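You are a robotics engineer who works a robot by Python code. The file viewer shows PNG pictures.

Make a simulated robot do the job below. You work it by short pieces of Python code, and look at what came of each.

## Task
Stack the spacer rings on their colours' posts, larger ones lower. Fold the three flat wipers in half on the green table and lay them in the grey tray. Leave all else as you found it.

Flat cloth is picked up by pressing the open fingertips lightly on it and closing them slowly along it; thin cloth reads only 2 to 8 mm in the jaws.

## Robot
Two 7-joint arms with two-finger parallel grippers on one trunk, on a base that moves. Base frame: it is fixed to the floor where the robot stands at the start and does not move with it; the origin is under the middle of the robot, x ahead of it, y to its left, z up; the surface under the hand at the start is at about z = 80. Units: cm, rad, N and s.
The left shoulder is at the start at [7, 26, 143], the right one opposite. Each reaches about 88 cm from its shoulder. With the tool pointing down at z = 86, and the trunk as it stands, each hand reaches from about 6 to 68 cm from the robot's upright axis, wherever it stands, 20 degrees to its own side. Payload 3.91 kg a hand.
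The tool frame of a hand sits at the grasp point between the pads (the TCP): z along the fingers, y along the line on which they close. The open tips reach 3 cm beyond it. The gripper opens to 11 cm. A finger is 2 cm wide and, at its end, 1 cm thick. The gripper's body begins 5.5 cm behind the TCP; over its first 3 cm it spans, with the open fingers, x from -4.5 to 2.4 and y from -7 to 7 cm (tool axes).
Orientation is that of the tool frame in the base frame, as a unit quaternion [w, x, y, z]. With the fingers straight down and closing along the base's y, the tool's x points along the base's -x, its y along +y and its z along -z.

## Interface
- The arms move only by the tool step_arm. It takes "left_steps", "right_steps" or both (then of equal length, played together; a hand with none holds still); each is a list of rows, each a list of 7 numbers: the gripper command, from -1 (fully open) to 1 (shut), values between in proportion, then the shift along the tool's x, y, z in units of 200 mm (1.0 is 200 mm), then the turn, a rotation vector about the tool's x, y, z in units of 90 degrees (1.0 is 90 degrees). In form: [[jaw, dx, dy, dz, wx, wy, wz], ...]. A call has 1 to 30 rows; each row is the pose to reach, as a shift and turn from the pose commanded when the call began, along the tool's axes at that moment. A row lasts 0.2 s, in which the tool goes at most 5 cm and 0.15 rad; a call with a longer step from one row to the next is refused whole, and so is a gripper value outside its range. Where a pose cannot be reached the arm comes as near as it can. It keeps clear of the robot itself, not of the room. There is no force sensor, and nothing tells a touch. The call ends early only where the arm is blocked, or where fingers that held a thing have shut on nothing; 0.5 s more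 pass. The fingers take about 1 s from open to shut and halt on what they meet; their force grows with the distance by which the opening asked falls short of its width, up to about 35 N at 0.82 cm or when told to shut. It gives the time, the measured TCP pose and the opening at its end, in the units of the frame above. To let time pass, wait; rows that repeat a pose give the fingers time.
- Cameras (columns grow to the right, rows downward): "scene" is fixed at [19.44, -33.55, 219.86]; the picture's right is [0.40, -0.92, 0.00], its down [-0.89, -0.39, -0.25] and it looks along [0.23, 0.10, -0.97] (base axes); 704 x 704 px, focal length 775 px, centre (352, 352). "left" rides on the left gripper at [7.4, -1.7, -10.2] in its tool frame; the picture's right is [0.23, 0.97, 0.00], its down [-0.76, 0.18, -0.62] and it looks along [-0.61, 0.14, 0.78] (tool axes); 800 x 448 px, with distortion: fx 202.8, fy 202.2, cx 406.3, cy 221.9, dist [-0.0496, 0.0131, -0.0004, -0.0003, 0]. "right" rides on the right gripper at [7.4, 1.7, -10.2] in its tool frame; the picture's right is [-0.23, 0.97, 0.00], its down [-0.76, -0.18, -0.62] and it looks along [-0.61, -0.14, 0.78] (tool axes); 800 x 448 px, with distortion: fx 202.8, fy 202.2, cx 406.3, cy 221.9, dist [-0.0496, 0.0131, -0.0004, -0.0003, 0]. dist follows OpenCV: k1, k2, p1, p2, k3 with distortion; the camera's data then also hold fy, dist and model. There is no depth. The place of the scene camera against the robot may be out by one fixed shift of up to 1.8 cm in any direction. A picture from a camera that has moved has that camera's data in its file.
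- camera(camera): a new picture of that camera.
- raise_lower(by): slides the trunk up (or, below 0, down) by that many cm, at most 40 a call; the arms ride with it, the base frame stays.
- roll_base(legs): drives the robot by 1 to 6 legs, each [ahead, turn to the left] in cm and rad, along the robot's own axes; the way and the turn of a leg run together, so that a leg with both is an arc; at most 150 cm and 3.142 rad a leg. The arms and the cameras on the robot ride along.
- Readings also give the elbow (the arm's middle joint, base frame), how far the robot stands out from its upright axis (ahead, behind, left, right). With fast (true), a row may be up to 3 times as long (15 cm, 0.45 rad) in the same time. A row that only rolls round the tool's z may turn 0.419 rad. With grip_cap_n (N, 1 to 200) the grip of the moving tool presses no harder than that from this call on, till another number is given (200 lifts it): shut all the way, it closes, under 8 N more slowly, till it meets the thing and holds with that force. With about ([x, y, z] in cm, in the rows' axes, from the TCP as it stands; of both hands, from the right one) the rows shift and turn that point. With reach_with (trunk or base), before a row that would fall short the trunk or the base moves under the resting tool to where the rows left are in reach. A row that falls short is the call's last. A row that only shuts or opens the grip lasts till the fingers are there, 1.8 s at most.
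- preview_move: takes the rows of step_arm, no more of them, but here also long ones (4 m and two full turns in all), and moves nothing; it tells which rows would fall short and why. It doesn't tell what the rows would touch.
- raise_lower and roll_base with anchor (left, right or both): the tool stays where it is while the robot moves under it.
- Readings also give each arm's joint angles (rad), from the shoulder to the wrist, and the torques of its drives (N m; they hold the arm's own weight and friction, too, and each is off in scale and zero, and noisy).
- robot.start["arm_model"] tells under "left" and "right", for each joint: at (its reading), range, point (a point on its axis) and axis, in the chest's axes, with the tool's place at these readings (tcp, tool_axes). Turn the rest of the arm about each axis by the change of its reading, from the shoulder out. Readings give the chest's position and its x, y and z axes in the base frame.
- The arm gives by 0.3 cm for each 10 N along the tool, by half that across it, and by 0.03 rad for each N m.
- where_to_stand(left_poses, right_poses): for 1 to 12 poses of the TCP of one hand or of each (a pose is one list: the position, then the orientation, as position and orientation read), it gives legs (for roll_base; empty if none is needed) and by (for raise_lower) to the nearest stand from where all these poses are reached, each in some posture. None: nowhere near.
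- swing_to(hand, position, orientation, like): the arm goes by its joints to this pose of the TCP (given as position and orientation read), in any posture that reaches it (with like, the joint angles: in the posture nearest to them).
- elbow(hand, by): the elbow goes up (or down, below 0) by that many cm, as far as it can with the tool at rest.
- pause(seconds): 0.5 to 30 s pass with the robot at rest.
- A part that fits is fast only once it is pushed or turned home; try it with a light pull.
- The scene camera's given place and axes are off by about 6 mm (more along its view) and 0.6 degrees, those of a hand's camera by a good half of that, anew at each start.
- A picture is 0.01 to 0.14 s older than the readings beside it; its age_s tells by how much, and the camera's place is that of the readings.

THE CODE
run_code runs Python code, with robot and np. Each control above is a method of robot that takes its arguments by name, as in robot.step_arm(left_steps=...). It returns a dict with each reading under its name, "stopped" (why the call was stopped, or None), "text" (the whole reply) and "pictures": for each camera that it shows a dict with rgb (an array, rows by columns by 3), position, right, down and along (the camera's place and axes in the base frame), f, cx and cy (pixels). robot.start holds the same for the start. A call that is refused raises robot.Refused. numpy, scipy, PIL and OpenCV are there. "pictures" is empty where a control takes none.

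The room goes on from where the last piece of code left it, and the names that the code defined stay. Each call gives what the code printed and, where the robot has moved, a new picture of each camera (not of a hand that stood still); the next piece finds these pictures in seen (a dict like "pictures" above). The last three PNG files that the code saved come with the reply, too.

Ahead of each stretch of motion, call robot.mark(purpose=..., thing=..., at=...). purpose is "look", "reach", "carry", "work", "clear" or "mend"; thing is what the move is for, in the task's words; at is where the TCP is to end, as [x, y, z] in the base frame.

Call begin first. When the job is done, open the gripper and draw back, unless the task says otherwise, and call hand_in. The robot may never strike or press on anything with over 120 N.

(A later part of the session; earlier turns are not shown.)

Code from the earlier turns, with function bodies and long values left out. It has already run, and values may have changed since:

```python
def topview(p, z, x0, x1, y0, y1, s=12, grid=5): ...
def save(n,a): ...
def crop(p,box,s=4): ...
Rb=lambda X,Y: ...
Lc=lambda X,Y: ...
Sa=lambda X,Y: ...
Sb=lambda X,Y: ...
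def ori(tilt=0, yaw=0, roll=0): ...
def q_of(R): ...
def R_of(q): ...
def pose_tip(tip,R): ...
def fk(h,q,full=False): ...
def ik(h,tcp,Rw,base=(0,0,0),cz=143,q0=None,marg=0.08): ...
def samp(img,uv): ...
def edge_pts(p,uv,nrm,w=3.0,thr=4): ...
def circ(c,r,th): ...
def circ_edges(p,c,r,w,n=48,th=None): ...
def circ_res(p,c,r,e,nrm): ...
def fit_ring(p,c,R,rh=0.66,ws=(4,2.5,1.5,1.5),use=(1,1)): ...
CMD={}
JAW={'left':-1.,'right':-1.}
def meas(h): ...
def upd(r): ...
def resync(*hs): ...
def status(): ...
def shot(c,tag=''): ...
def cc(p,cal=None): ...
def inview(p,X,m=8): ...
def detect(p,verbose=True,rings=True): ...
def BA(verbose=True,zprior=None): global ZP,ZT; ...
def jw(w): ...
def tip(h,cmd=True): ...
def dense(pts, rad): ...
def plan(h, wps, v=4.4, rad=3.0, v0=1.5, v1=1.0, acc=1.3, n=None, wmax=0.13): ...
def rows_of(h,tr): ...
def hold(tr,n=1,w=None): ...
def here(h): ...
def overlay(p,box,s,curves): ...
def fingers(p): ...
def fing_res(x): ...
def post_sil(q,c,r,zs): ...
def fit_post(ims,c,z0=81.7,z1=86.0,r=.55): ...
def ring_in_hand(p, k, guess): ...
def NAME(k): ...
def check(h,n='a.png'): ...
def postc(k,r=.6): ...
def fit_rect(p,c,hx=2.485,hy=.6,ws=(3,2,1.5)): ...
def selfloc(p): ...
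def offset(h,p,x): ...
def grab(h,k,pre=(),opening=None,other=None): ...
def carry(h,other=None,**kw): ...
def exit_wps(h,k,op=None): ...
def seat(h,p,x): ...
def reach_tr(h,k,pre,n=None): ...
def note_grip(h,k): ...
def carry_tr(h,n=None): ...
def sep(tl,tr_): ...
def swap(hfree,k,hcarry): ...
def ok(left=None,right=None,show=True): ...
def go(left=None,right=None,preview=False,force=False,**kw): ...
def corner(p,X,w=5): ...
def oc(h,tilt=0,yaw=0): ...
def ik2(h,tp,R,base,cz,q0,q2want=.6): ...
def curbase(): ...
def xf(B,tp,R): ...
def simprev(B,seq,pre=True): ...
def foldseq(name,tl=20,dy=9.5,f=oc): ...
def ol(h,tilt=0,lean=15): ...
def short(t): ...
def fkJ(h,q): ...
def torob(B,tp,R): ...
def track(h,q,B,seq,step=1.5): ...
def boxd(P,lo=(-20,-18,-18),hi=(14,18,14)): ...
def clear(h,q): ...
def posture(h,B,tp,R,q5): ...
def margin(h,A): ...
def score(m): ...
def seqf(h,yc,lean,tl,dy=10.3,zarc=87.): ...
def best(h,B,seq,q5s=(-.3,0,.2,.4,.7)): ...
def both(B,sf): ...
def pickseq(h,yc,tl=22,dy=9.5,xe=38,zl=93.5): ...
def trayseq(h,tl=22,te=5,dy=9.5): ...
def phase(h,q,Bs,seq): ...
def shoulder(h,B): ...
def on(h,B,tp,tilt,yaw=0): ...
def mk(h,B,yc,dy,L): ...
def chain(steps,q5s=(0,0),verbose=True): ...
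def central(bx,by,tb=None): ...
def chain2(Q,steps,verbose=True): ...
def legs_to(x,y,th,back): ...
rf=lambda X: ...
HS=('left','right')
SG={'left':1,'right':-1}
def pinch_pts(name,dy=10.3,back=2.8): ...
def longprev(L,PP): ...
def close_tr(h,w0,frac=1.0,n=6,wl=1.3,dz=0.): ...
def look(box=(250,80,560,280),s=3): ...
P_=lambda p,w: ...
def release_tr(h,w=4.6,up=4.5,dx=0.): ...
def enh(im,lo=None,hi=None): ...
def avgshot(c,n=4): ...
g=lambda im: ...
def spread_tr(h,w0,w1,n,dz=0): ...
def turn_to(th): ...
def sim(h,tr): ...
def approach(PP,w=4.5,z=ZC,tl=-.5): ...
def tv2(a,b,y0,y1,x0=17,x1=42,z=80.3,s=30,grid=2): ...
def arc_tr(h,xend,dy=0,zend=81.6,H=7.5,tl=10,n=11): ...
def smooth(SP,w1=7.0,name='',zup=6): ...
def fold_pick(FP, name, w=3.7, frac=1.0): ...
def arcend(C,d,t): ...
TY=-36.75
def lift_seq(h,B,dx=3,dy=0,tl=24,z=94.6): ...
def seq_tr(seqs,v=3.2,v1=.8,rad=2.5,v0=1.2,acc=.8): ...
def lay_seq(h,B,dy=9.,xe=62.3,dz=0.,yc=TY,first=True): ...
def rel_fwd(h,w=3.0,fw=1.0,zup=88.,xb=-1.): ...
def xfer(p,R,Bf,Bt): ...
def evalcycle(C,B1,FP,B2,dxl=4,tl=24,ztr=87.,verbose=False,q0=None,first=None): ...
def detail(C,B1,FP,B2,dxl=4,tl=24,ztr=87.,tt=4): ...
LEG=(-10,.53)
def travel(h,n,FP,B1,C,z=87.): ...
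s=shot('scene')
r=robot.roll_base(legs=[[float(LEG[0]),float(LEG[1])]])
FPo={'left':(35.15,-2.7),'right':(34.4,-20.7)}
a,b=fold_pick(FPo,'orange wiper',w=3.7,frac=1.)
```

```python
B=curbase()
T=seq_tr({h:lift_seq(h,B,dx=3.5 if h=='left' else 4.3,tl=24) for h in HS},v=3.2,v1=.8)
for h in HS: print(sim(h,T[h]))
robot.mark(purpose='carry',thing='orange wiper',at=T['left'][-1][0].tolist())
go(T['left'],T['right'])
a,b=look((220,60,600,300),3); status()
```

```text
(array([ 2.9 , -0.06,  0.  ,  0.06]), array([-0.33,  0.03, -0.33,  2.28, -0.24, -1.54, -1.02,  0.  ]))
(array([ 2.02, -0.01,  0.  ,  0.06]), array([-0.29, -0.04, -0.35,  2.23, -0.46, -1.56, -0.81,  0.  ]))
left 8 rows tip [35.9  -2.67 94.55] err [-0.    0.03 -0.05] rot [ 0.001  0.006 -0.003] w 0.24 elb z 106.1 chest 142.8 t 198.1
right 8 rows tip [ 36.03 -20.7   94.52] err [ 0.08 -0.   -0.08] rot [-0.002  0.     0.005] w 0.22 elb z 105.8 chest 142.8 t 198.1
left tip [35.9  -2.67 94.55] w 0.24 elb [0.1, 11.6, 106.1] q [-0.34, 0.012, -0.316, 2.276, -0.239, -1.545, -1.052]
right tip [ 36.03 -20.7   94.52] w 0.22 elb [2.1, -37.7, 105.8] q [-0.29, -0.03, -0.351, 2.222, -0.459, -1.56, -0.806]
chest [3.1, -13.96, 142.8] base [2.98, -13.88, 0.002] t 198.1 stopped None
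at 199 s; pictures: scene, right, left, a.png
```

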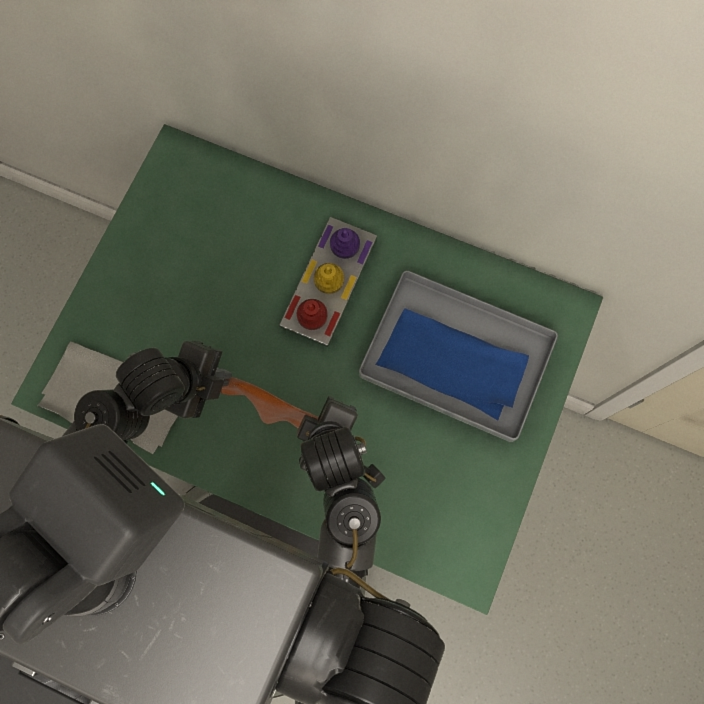

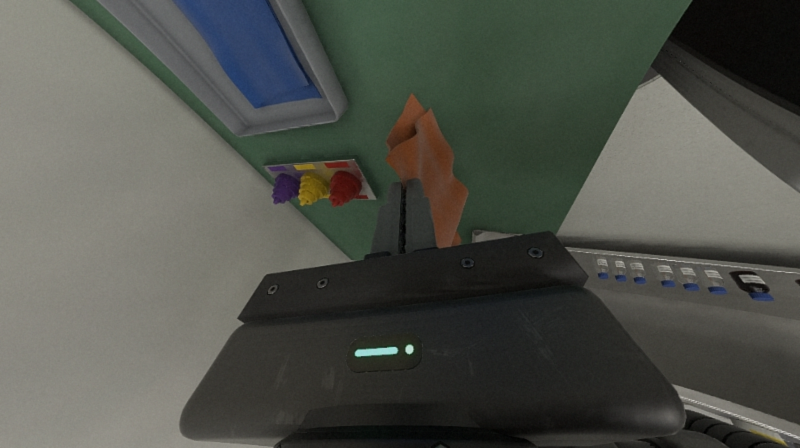

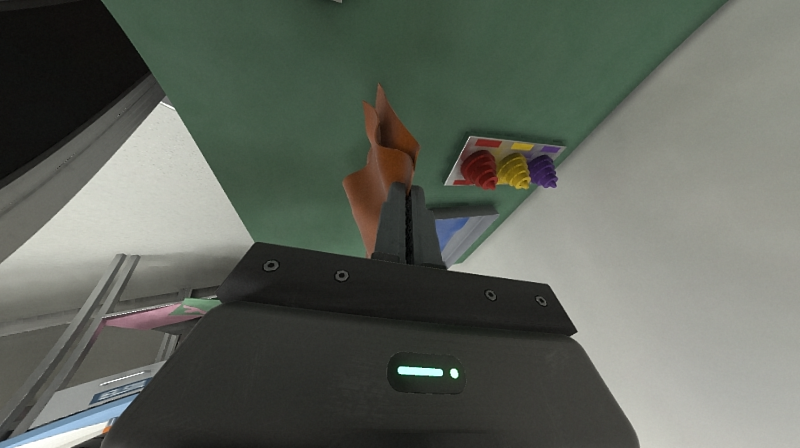

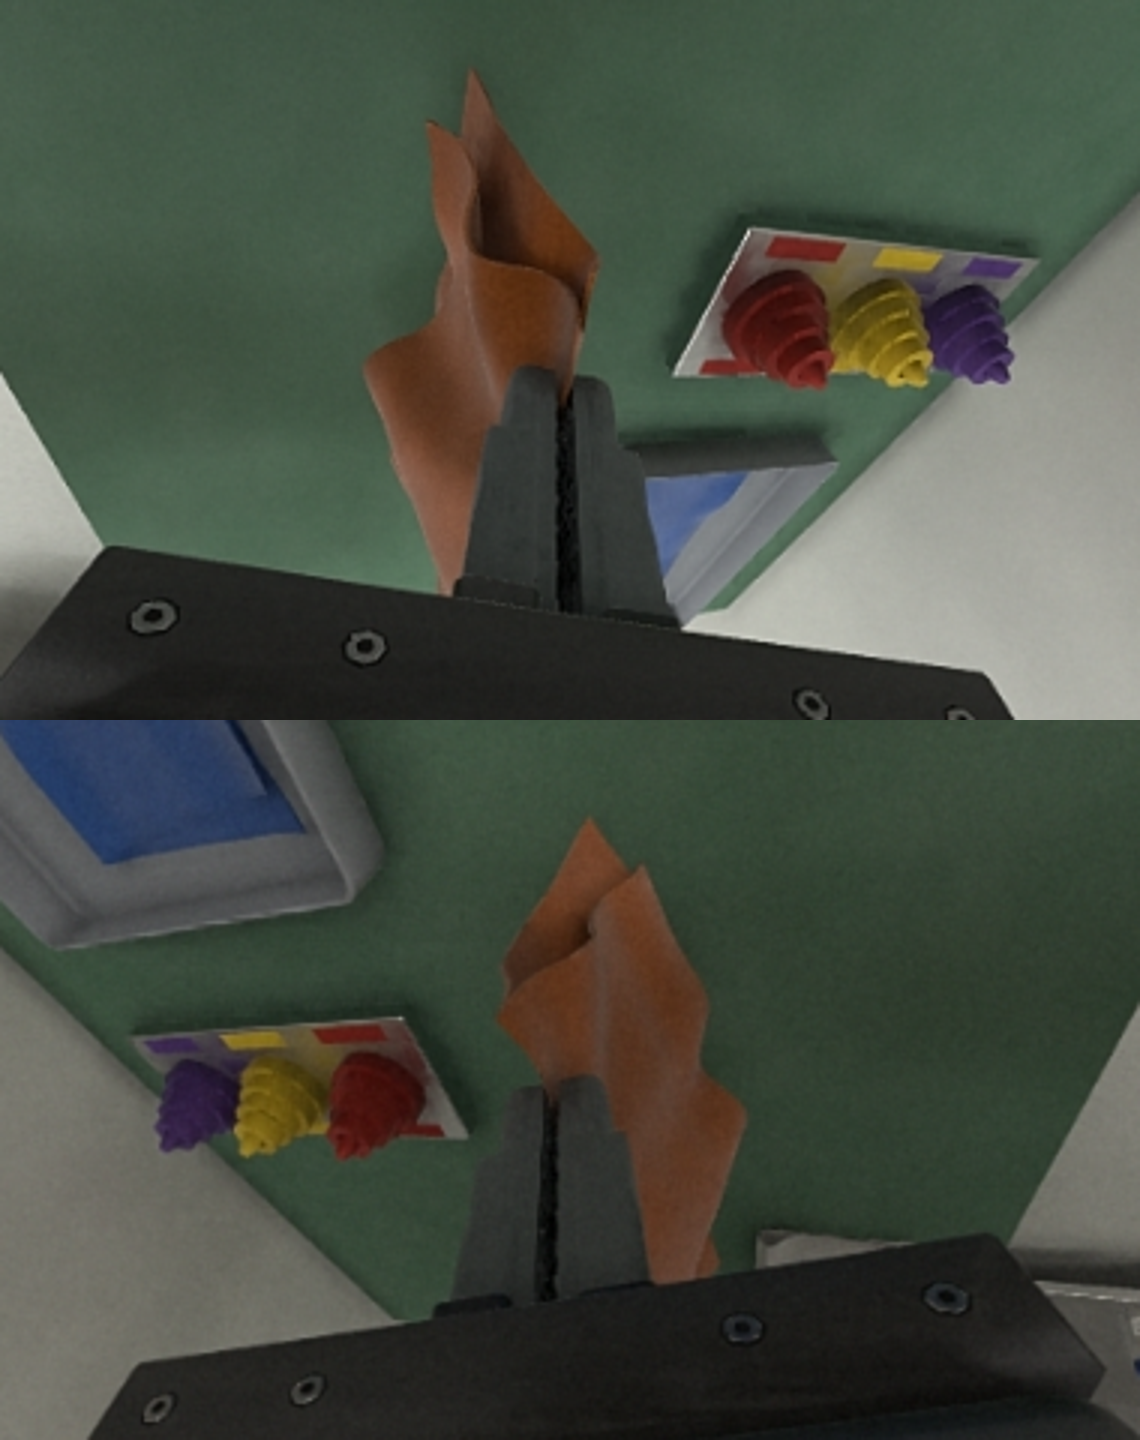

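```python
robot.mark(purpose='carry',thing='orange wiper',at=[46.4,-23.3,97.3])
r=robot.roll_base(legs=[[10.,-.53]]); upd(r); resync(); status()
a,b=look((220,40,620,300),2)
```

```text
left tip [ 46.55 -23.21  94.58] w 0.24 elb [23.0, 7.1, 106.1] q [-0.339, 0.014, -0.318, 2.276, -0.241, -1.543, -1.047]
right tip [ 37.48 -38.87  94.65] w 0.21 elb [-0.3, -36.7, 105.7] q [-0.288, -0.024, -0.356, 2.225, -0.461, -1.564, -0.791]
chest [12.48, -16.32, 142.8] base [12.57, -16.57, -0.53] t 201.1 stopped None
at 202 s; pictures: scene, right, left, a.png
```

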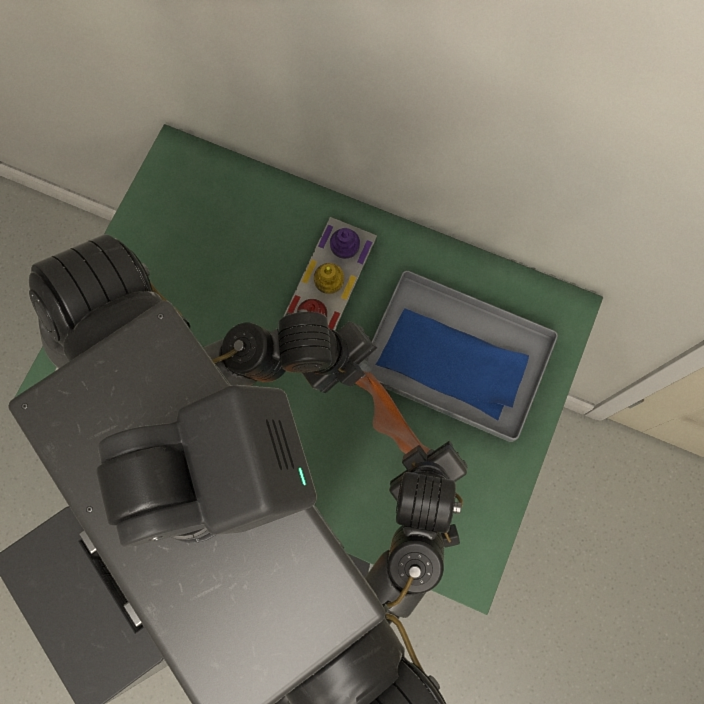

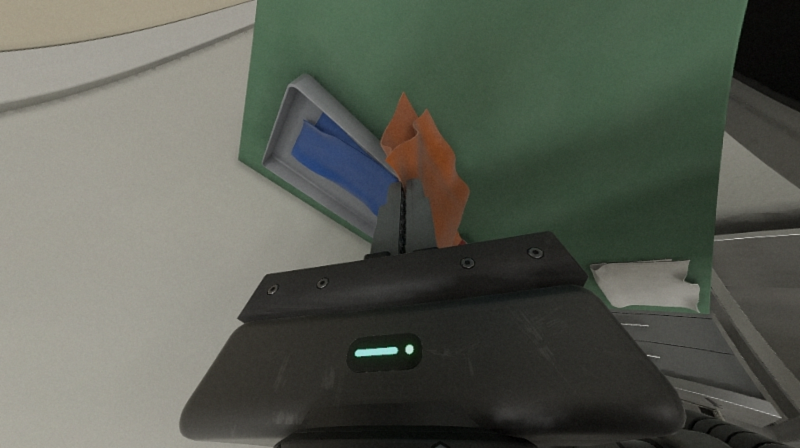

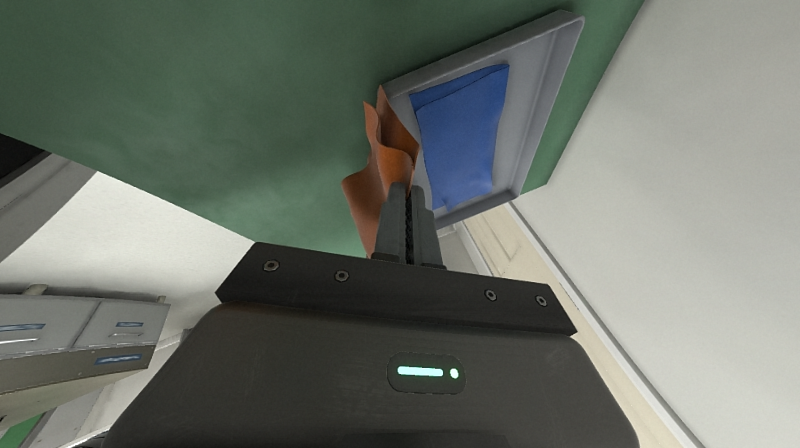

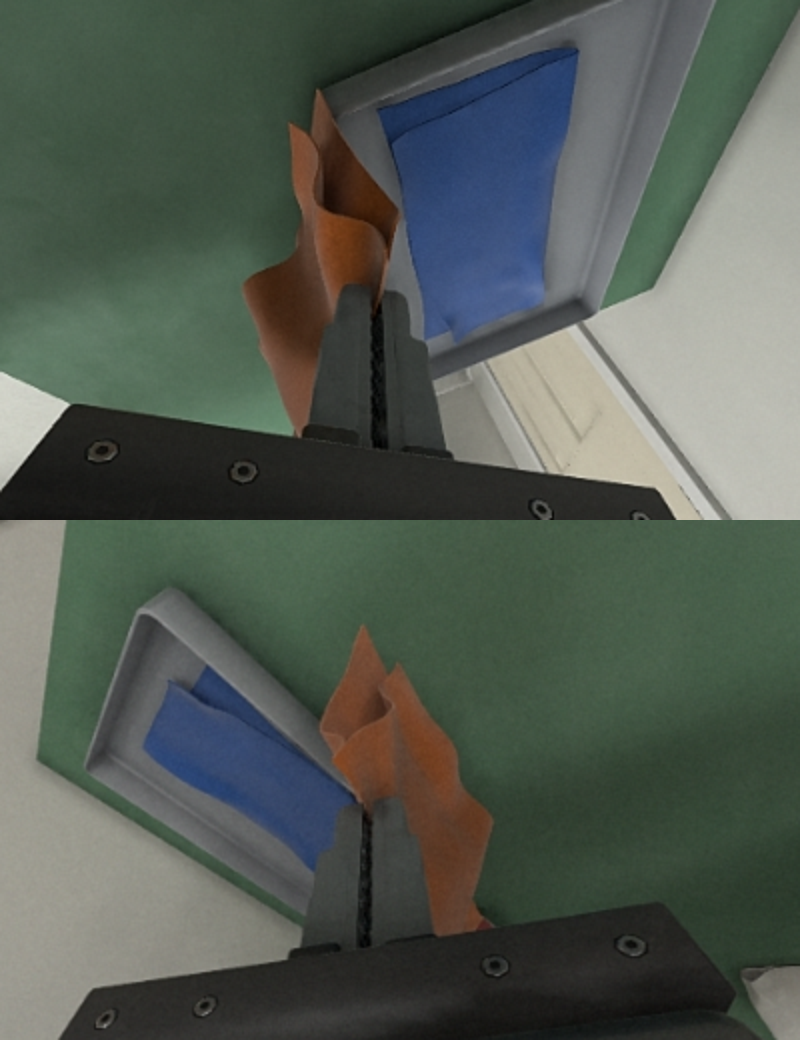

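```python
B=curbase()
seqs={h:[((44.6,TY+SG[h]*9,93.2),on(h,B,(44.6,TY+SG[h]*9),22))]+lay_seq(h,B,xe=61.7,dz=.7) for h in HS}
T=seq_tr(seqs,v=2.6,v1=.7)
for h in HS: print(sim(h,T[h]))
PL,PR=[np.array([p+3*R[:,2] for p,R,j in T[h]]) for h in ('left','right')]
print(len(PL)); print(np.round(np.c_[PL,PR,np.linalg.norm(PL-PR,axis=1)],1)); print(ok(T['left'],T['right']))
```

```text
(array([ 2.25, -0.06,  0.  ,  0.09]), array([ 0.16, -0.01, -0.24,  1.45, -0.27, -1.46, -0.54,  0.  ]))
(array([ 0.1 , -0.  ,  0.  ,  0.16]), array([ 0.59, -0.19, -0.5 ,  0.75, -0.34, -1.19, -1.25,  0.  ]))
15
[[ 46.3 -23.7  94.4  38.3 -39.7  94.5  17.8]
 [ 46.  -24.5  94.2  39.6 -40.9  94.2  17.6]
 [ 45.6 -25.4  93.9  41.  -42.2  93.9  17.5]
 [ 45.3 -26.2  93.6  42.4 -43.6  93.7  17.6]
 [ 45.  -26.9  93.3  43.4 -44.6  93.4  17.8]
 [ 44.8 -27.7  92.4  44.5 -45.6  92.7  17.9]
 [ 46.2 -27.8  90.4  45.9 -45.8  90.7  18. ]
 [ 48.2 -27.8  88.9  47.9 -45.8  89.1  18. ]
 [ 50.3 -27.8  87.6  50.  -45.8  87.8  18. ]
 [ 52.5 -27.8  86.4  52.2 -45.8  86.5  18. ]
 [ 54.7 -27.8  85.2  54.5 -45.8  85.3  18. ]
 [ 56.9 -27.8  84.2  56.8 -45.8  84.3  18. ]
 [ 59.2 -27.8  83.3  59.1 -45.8  83.3  18. ]
 [ 60.8 -27.8  82.5  60.7 -45.8  82.6  18. ]
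 [ 61.7 -27.8  82.1  61.7 -45.8  82.1  18. ]]
True
at 203 s; pictures: scene
```

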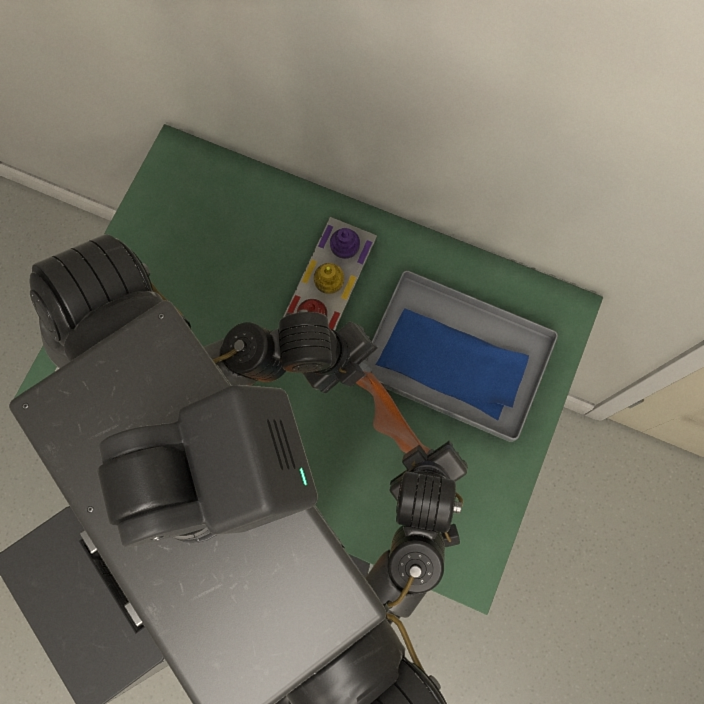

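```python
robot.mark(purpose='carry',thing='orange wiper',at=T['left'][-1][0].tolist())
go(T['left'],T['right'])
a,b=look((220,60,600,260),3); status()
save('t.png',tv2(a,b,-54,-20,46,72,80.9,s=24))
```

```text
left 15 rows tip [ 61.82 -27.94  82.07] err [ 0.12 -0.19 -0.03] rot [-0.004 -0.002 -0.   ] w 0.24 elb z 105.9 chest 142.8 t 207.3
right 15 rows tip [ 61.76 -45.83  81.96] err [ 0.06 -0.08 -0.14] rot [-0.     0.001  0.001] w 0.22 elb z 113.7 chest 142.8 t 207.3
left tip [ 61.82 -27.94  82.07] w 0.24 elb [38.8, -2.9, 105.9] q [0.157, -0.01, -0.239, 1.452, -0.274, -1.457, -0.531]
right tip [ 61.76 -45.83  81.96] w 0.22 elb [29.6, -46.7, 113.7] q [0.595, -0.183, -0.504, 0.745, -0.354, -1.187, -1.23]
chest [12.59, -16.45, 142.8] base [12.57, -16.57, -0.53] t 207.3 stopped None
at 207 s; pictures: scene, right, left, a.png, t.png
```

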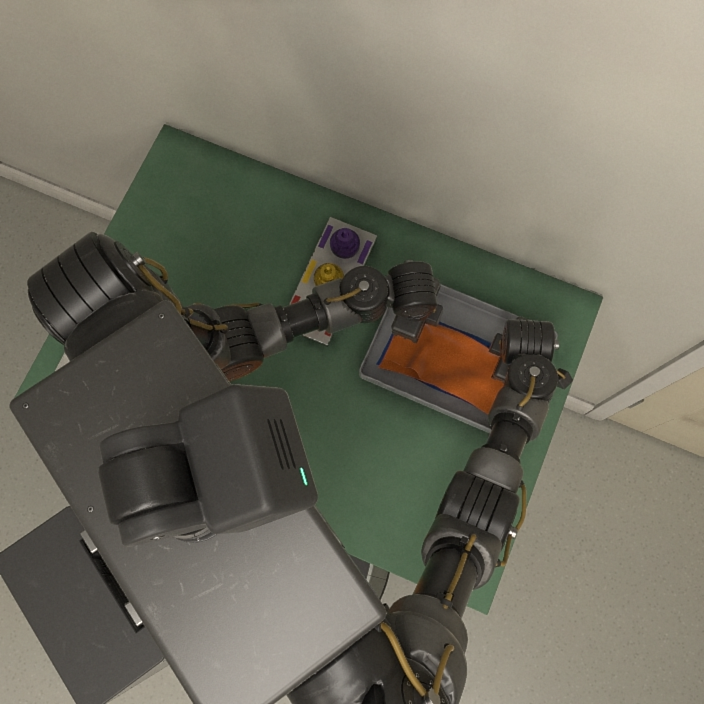

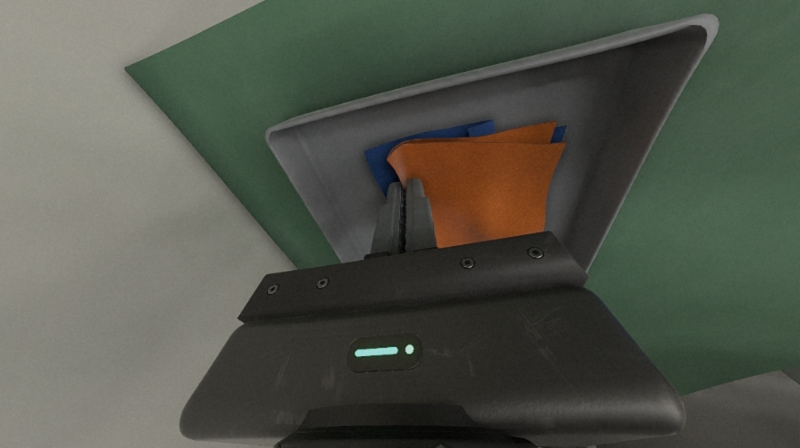

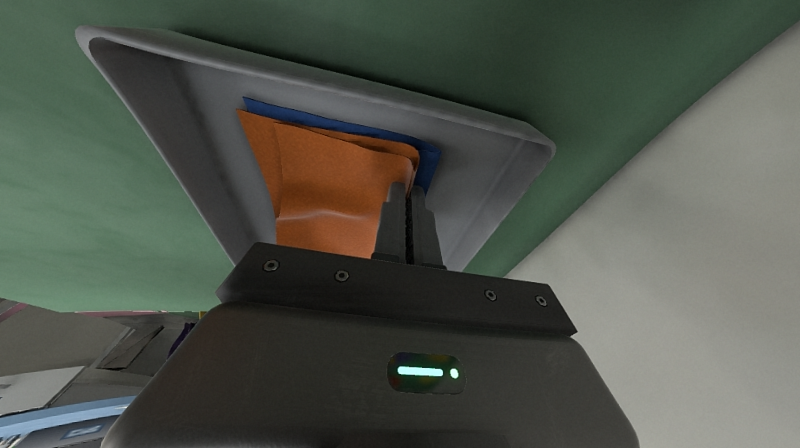

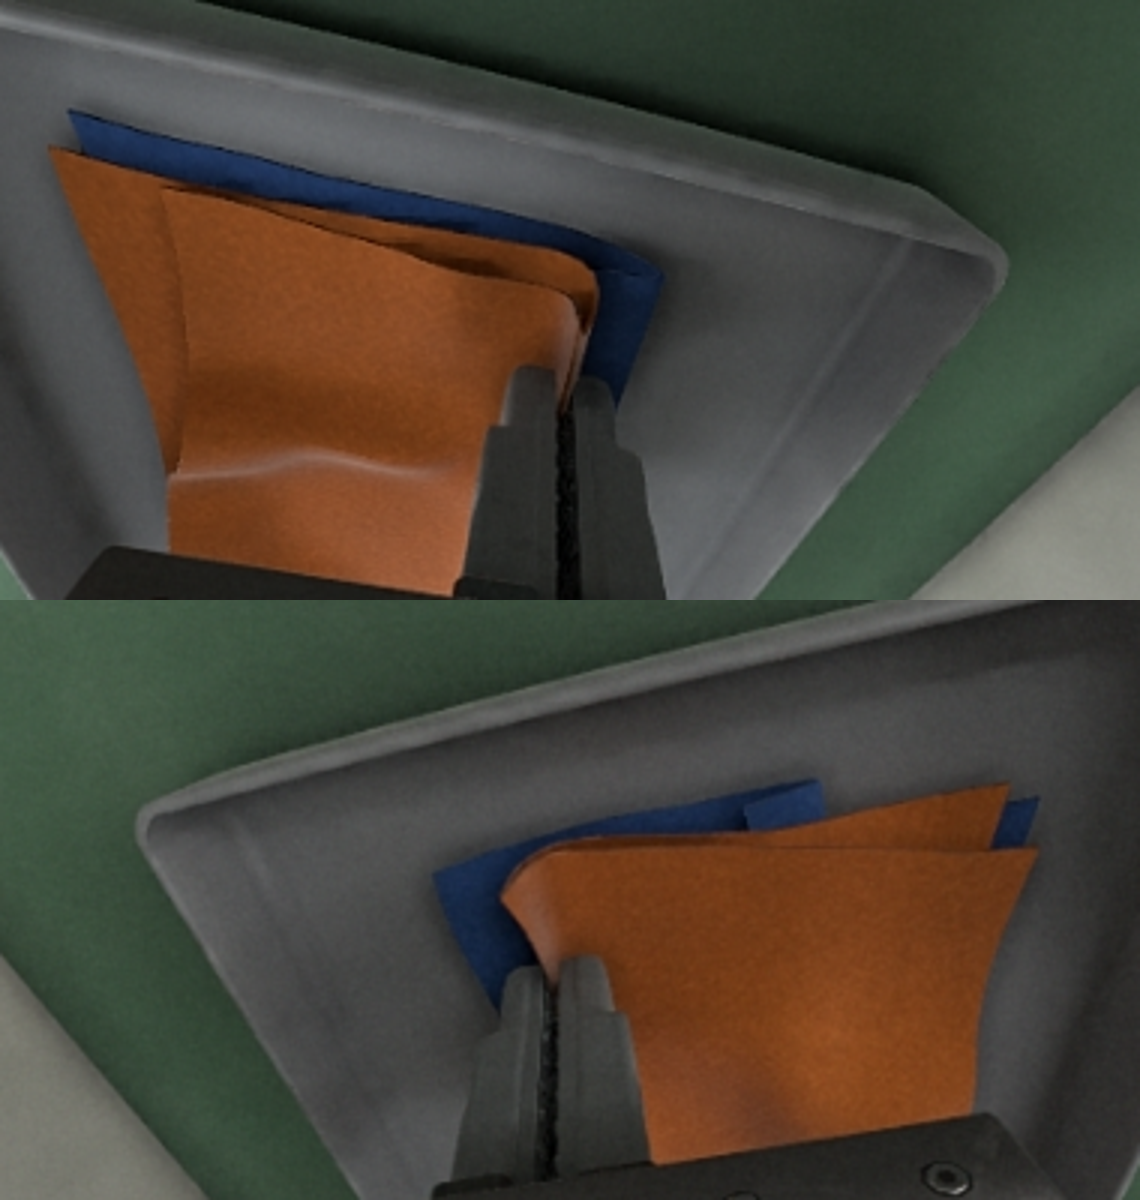

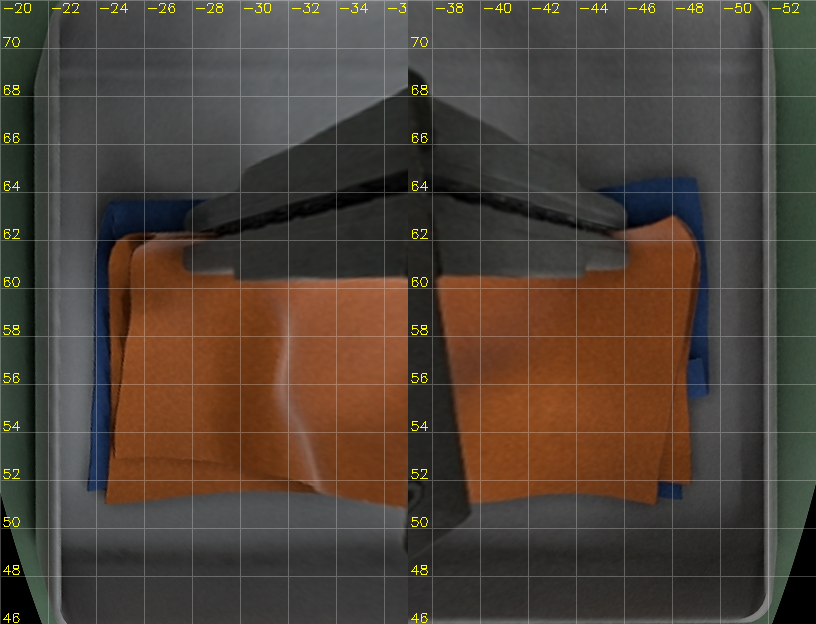

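```python
T={}
for h in HS:
    a0=tip(h); R=CMD[h][1]
    T[h]=[(a0+np.array([0,1.5*s,0])-3*R[:,2],R,JAW[h]) for s in (.2,.55,.85,1)]
robot.mark(purpose='mend',thing='blue wiper',at=T['left'][-1][0].tolist())
go(T['left'],T['right'])
a,b=look((220,60,600,260),3)
save('t.png',tv2(a,b,-54,-20,46,72,80.8,s=30))
```

```text
left 4 rows tip [ 61.76 -26.42  82.06] err [ 0.06 -0.17 -0.04] rot [ 0.003 -0.001 -0.001] w 0.24 elb z 105.7 chest 142.8 t 208.8
right 4 rows tip [ 61.79 -44.31  82.01] err [ 0.09 -0.06 -0.09] rot [-0.002  0.002  0.004] w 0.21 elb z 113.7 chest 142.8 t 208.8
at 209 s; pictures: scene, right, left, a.png, t.png
```

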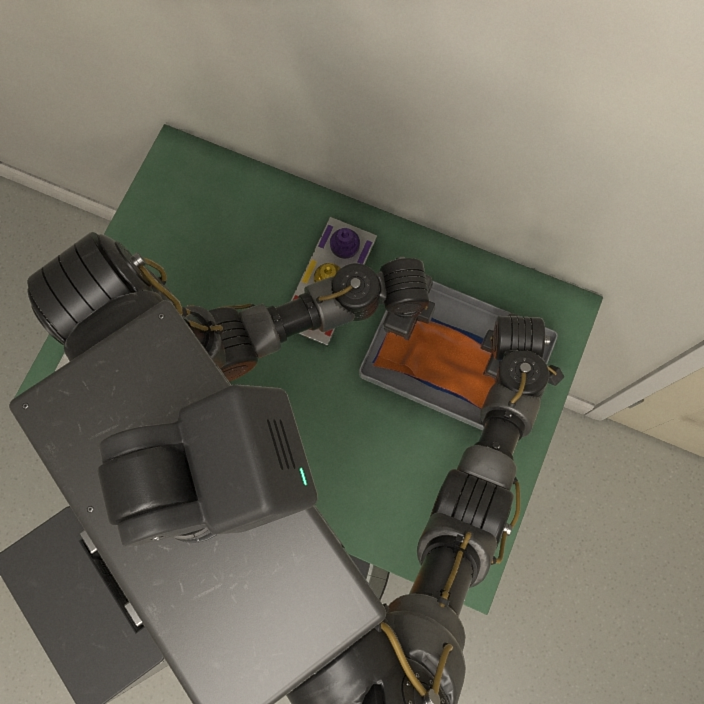

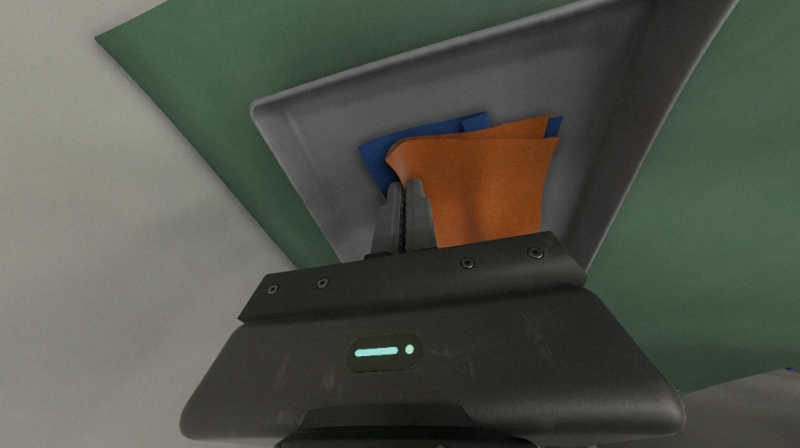

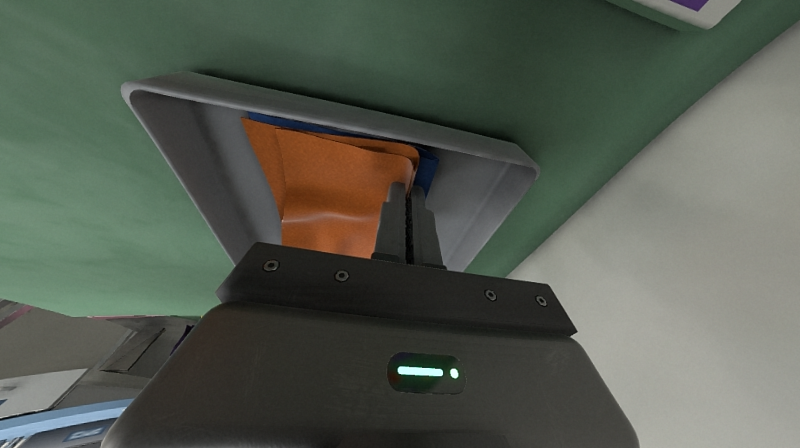

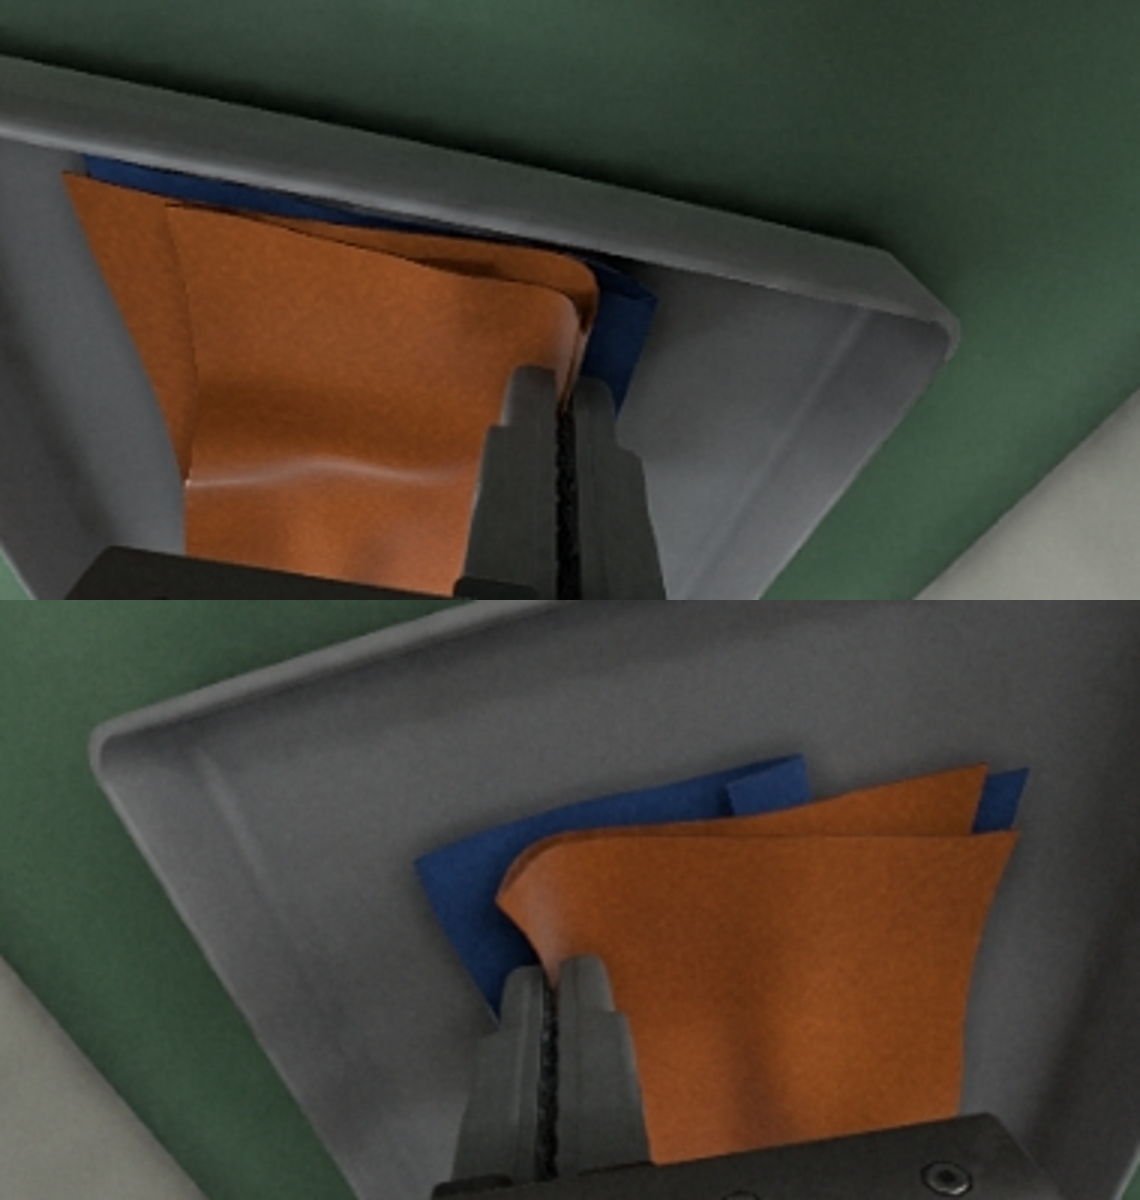

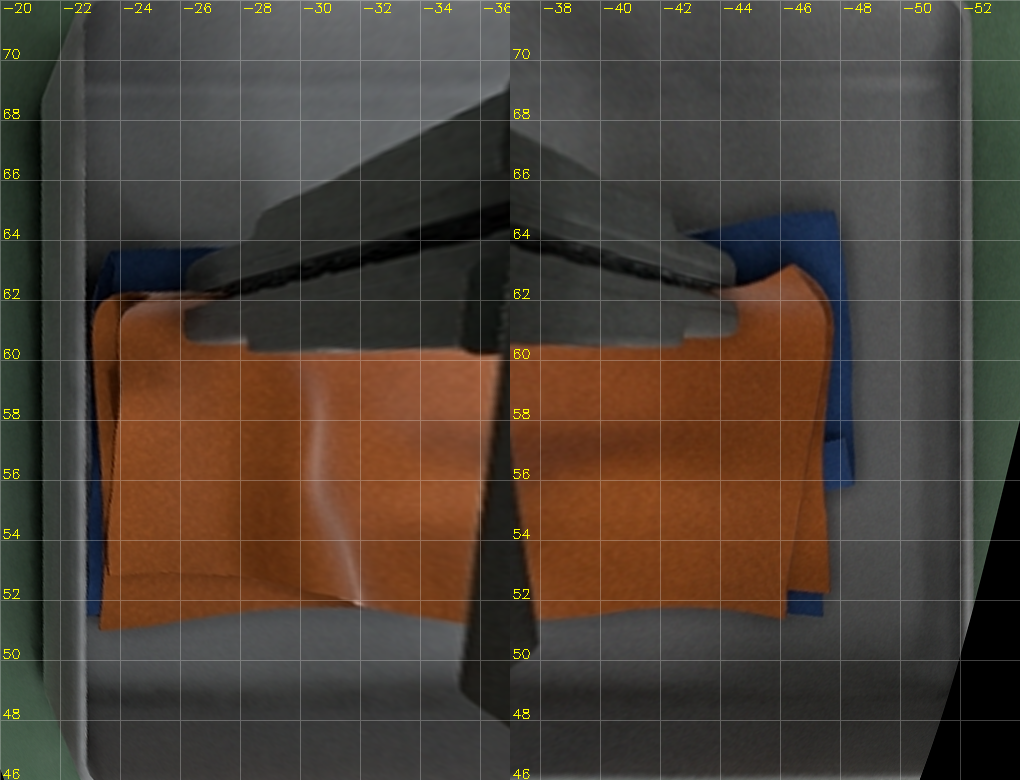

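```python
B=curbase()
def pseq(h,B,L,dy=9.):
    return [((x,yc+SG[h]*dy,z),on(h,B,(x,yc+SG[h]*dy),t)) for x,z,t,yc in L]
L=((59,85,11,-35.25),(56,88,15,-35.25),(53.2,90.6,18,-35.3),(52.8,93.6,21,-36.2))
T=seq_tr({h:pseq(h,B,L) for h in HS},v=2.4,v1=.7)
for h in HS: print(sim(h,T[h]))
robot.mark(purpose='mend',thing='orange wiper',at=T['left'][-1][0].tolist())
go(T['left'],T['right'])
a,b=look((220,60,600,260),3)
save('t.png',tv2(a,b,-54,-20,46,72,80.6,s=30))
s=shot('scene'); save('s.png',topview(cc(s),80.5,44,74,-56,-18,s=22,grid=2))
```

```text
(array([1.95, 0.13, 0.  , 0.1 ]), array([-0.13, -0.03, -0.29,  2.08, -0.29, -1.61, -0.49,  0.  ]))
(array([-0.16,  0.13,  0.  ,  0.17]), array([ 0.16, -0.11, -0.3 ,  1.75, -0.58, -1.57, -1.21,  0.  ]))
left 8 rows tip [ 52.82 -27.41  93.63] err [ 0.02 -0.21  0.03] rot [0.003 0.005 0.001] w 0.24 elb z 104.9 chest 142.8 t 210.7
right 8 rows tip [ 52.79 -45.26  93.56] err [-0.01 -0.06 -0.04] rot [0.001 0.002 0.002] w 0.22 elb z 106.3 chest 142.8 t 210.7
at 212 s; pictures: scene, right, left, a.png, t.png, s.png
```

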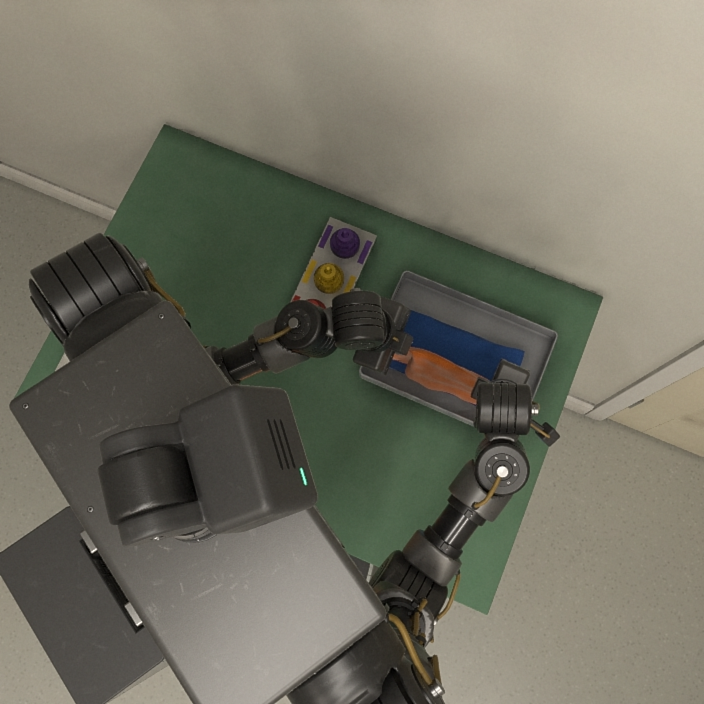

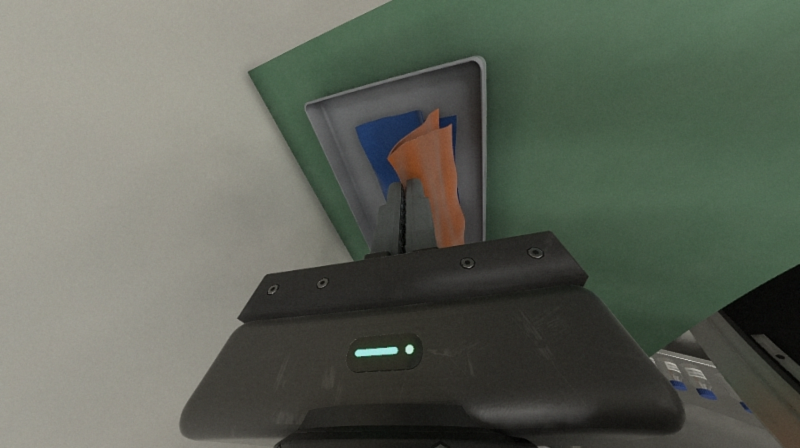

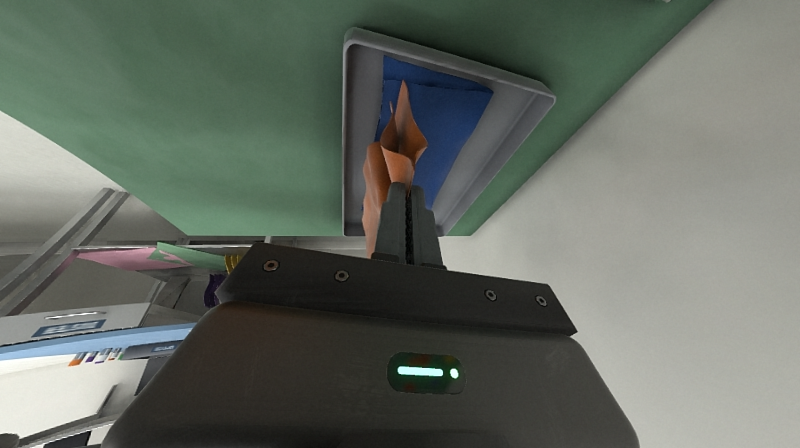

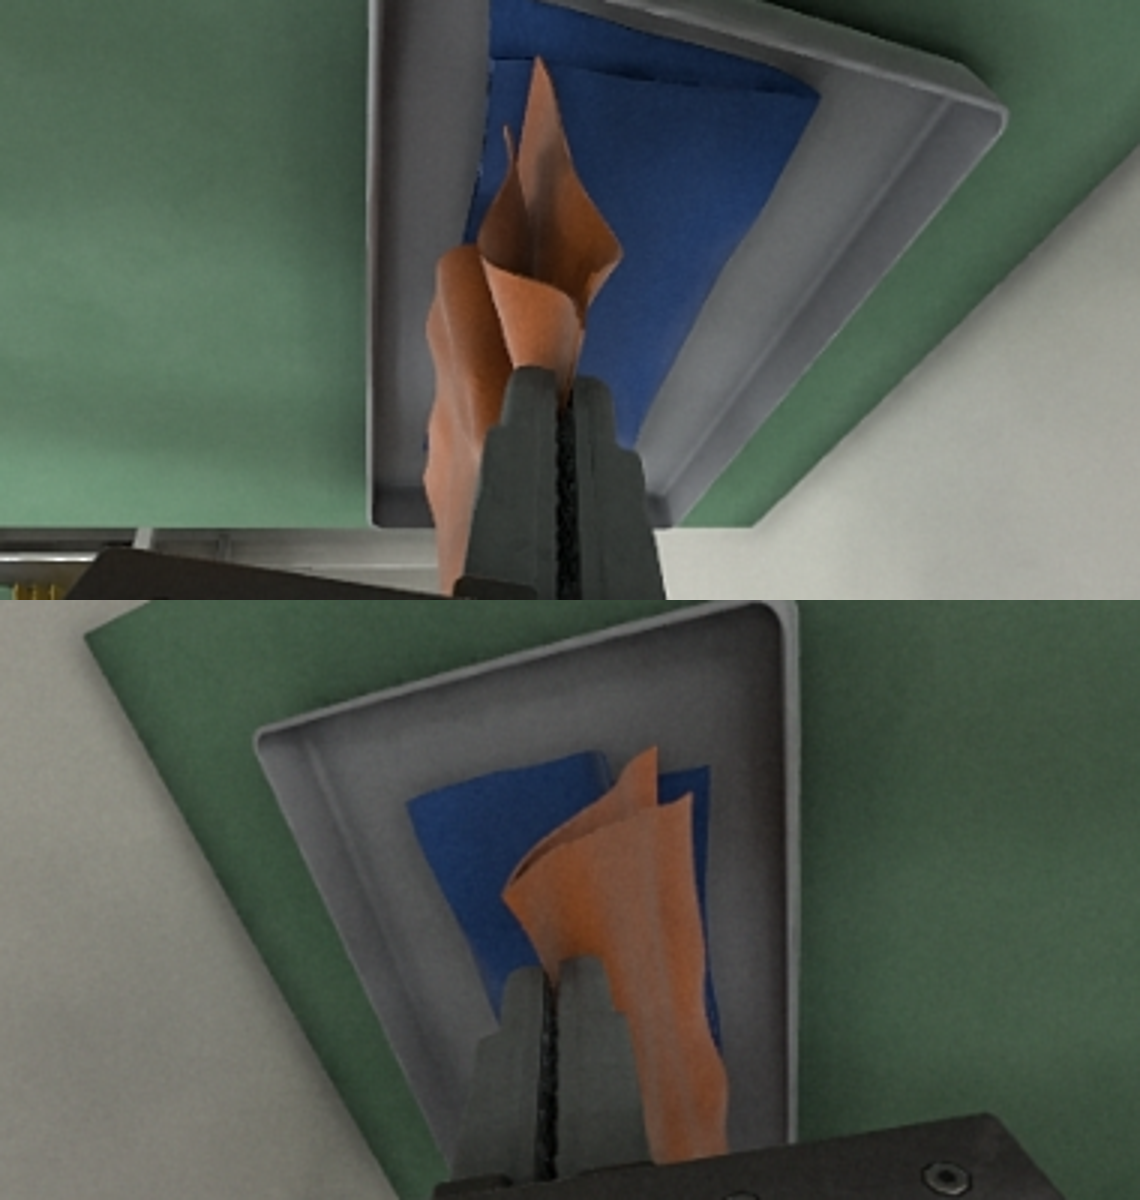

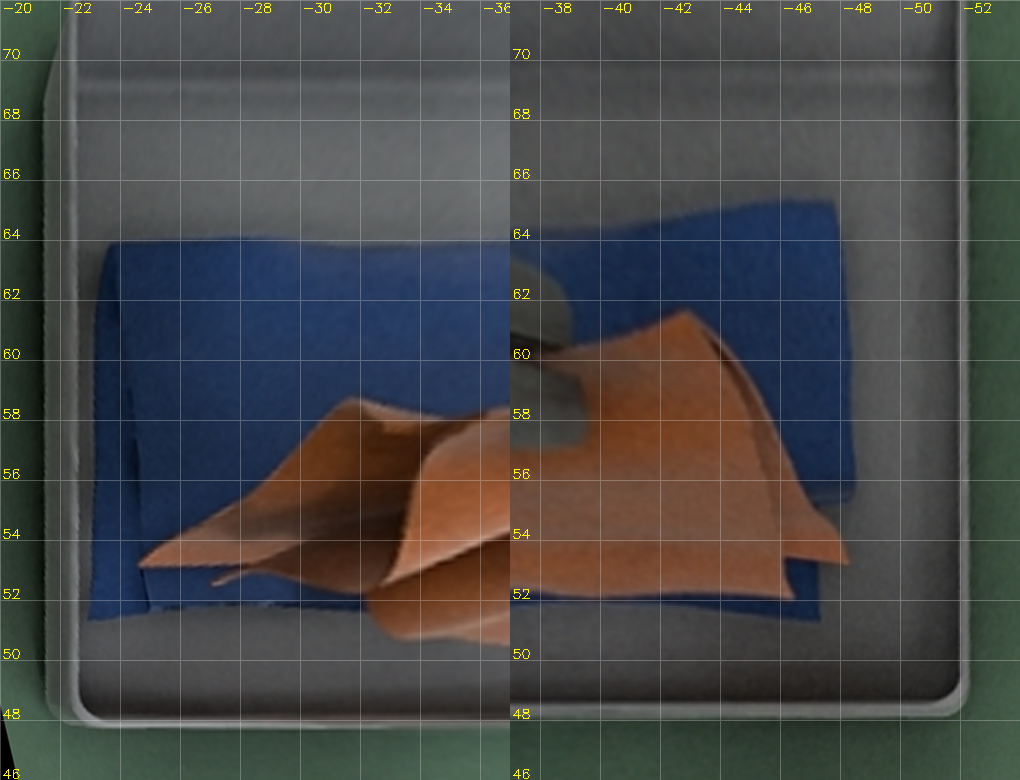

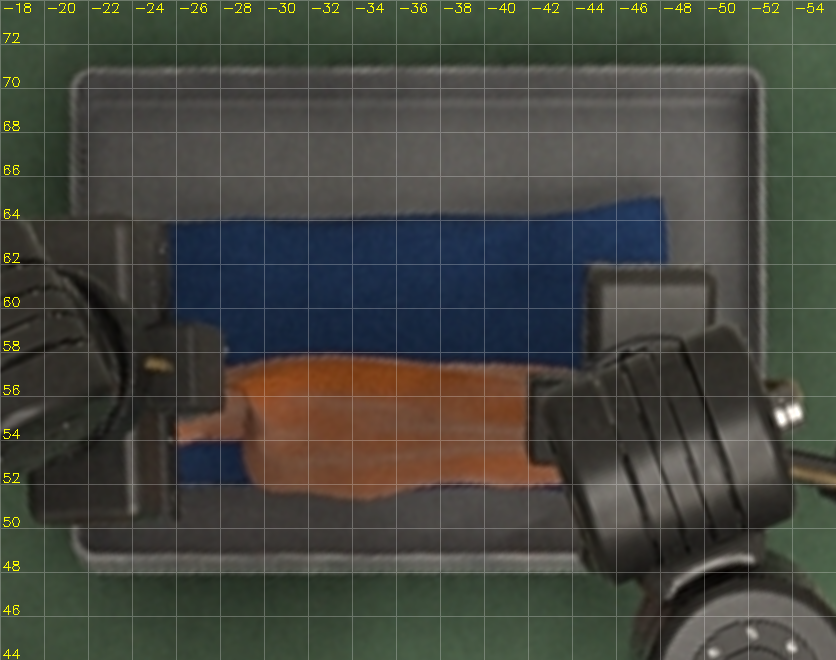

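```python
B=curbase(); yc=-36.6
L=((58,94.3,21,yc),(65.8,94.1,20,yc),(67.6,92.2,18,yc),(63,90.2,16,yc),(60,88.2,14,yc),(57,85.3,11,yc),(55.2,82.8,9,yc),(54.1,81.45,8,yc))
T=seq_tr({h:pseq(h,B,L) for h in HS},v=2.5,v1=.7,rad=2.)
for h in HS: print(sim(h,T[h]))
PL,PR=[np.array([p+3*R[:,2] for p,R,j in T[h]]) for h in ('left','right')]
print(len(PL)); print(np.round(np.c_[PL,PR,np.linalg.norm(PL-PR,axis=1)],1)); print(ok(T['left'],T['right']))
```

```text
(array([1.36, 0.15, 0.  , 0.08]), array([ 0.02,  0.01, -0.38,  1.6 , -0.21, -1.47, -0.46,  0.  ]))
(array([-0.33,  0.12,  0.  ,  0.14]), array([ 0.35, -0.07, -0.48,  1.17, -0.47, -1.35, -1.15,  0.  ]))
15
[[ 54.3 -27.3  93.8  54.3 -45.3  93.8  18. ]
 [ 56.4 -27.5  94.1  56.4 -45.5  94.1  18. ]
 [ 58.8 -27.6  94.2  58.8 -45.6  94.2  18. ]
 [ 61.1 -27.6  94.2  61.1 -45.6  94.2  18. ]
 [ 63.5 -27.6  94.2  63.5 -45.6  94.2  18. ]
 [ 65.8 -27.6  93.8  65.8 -45.6  93.8  18. ]
 [ 66.8 -27.6  92.1  66.8 -45.6  92.1  18. ]
 [ 64.7 -27.6  91.   64.7 -45.6  91.   18. ]
 [ 62.6 -27.6  89.9  62.6 -45.6  89.9  18. ]
 [ 60.7 -27.6  88.6  60.7 -45.6  88.6  18. ]
 [ 58.9 -27.6  87.1  58.9 -45.6  87.1  18. ]
 [ 57.2 -27.6  85.4  57.2 -45.6  85.4  18. ]
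 [ 55.8 -27.6  83.6  55.8 -45.6  83.6  18. ]
 [ 54.7 -27.6  82.2  54.7 -45.6  82.2  18. ]
 [ 54.1 -27.6  81.4  54.1 -45.6  81.4  18. ]]
True
at 212 s; pictures: scene
```

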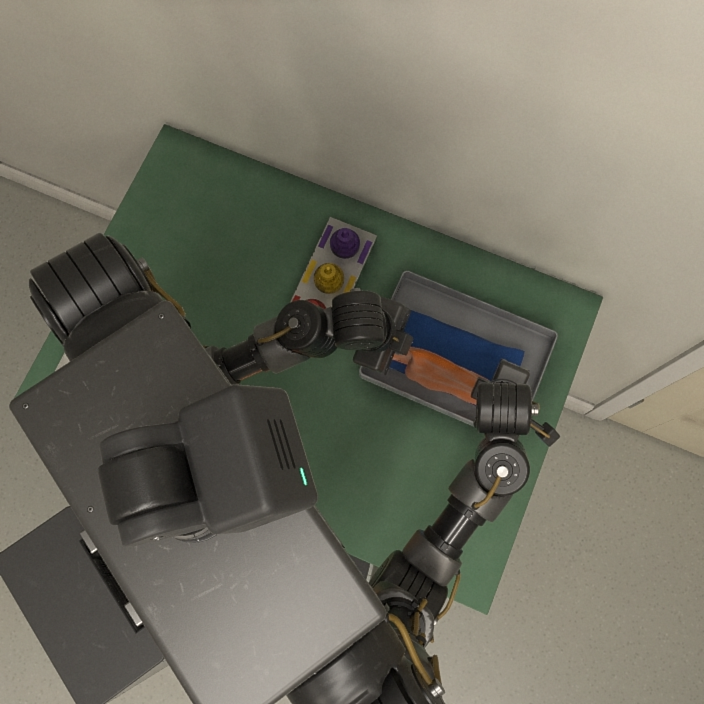

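```python
robot.mark(purpose='carry',thing='orange wiper',at=T['left'][-1][0].tolist())
k=11
go(T['left'][:k],T['right'][:k])
a,b=look((220,40,600,240),3)
save('t.png',tv2(a,b,-54,-20,46,72,80.8,s=30))
```

```text
left 11 rows tip [ 58.82 -27.74  87.1 ] err [-0.04 -0.14  0.  ] rot [ 0.002 -0.002 -0.001] w 0.24 elb z 105.2 chest 142.78 t 215.1
right 11 rows tip [ 58.85 -45.63  87.04] err [-0.01 -0.03 -0.05] rot [0.    0.002 0.   ] w 0.22 elb z 109.6 chest 142.78 t 215.1
at 215 s; pictures: scene, right, left, a.png, t.png
```

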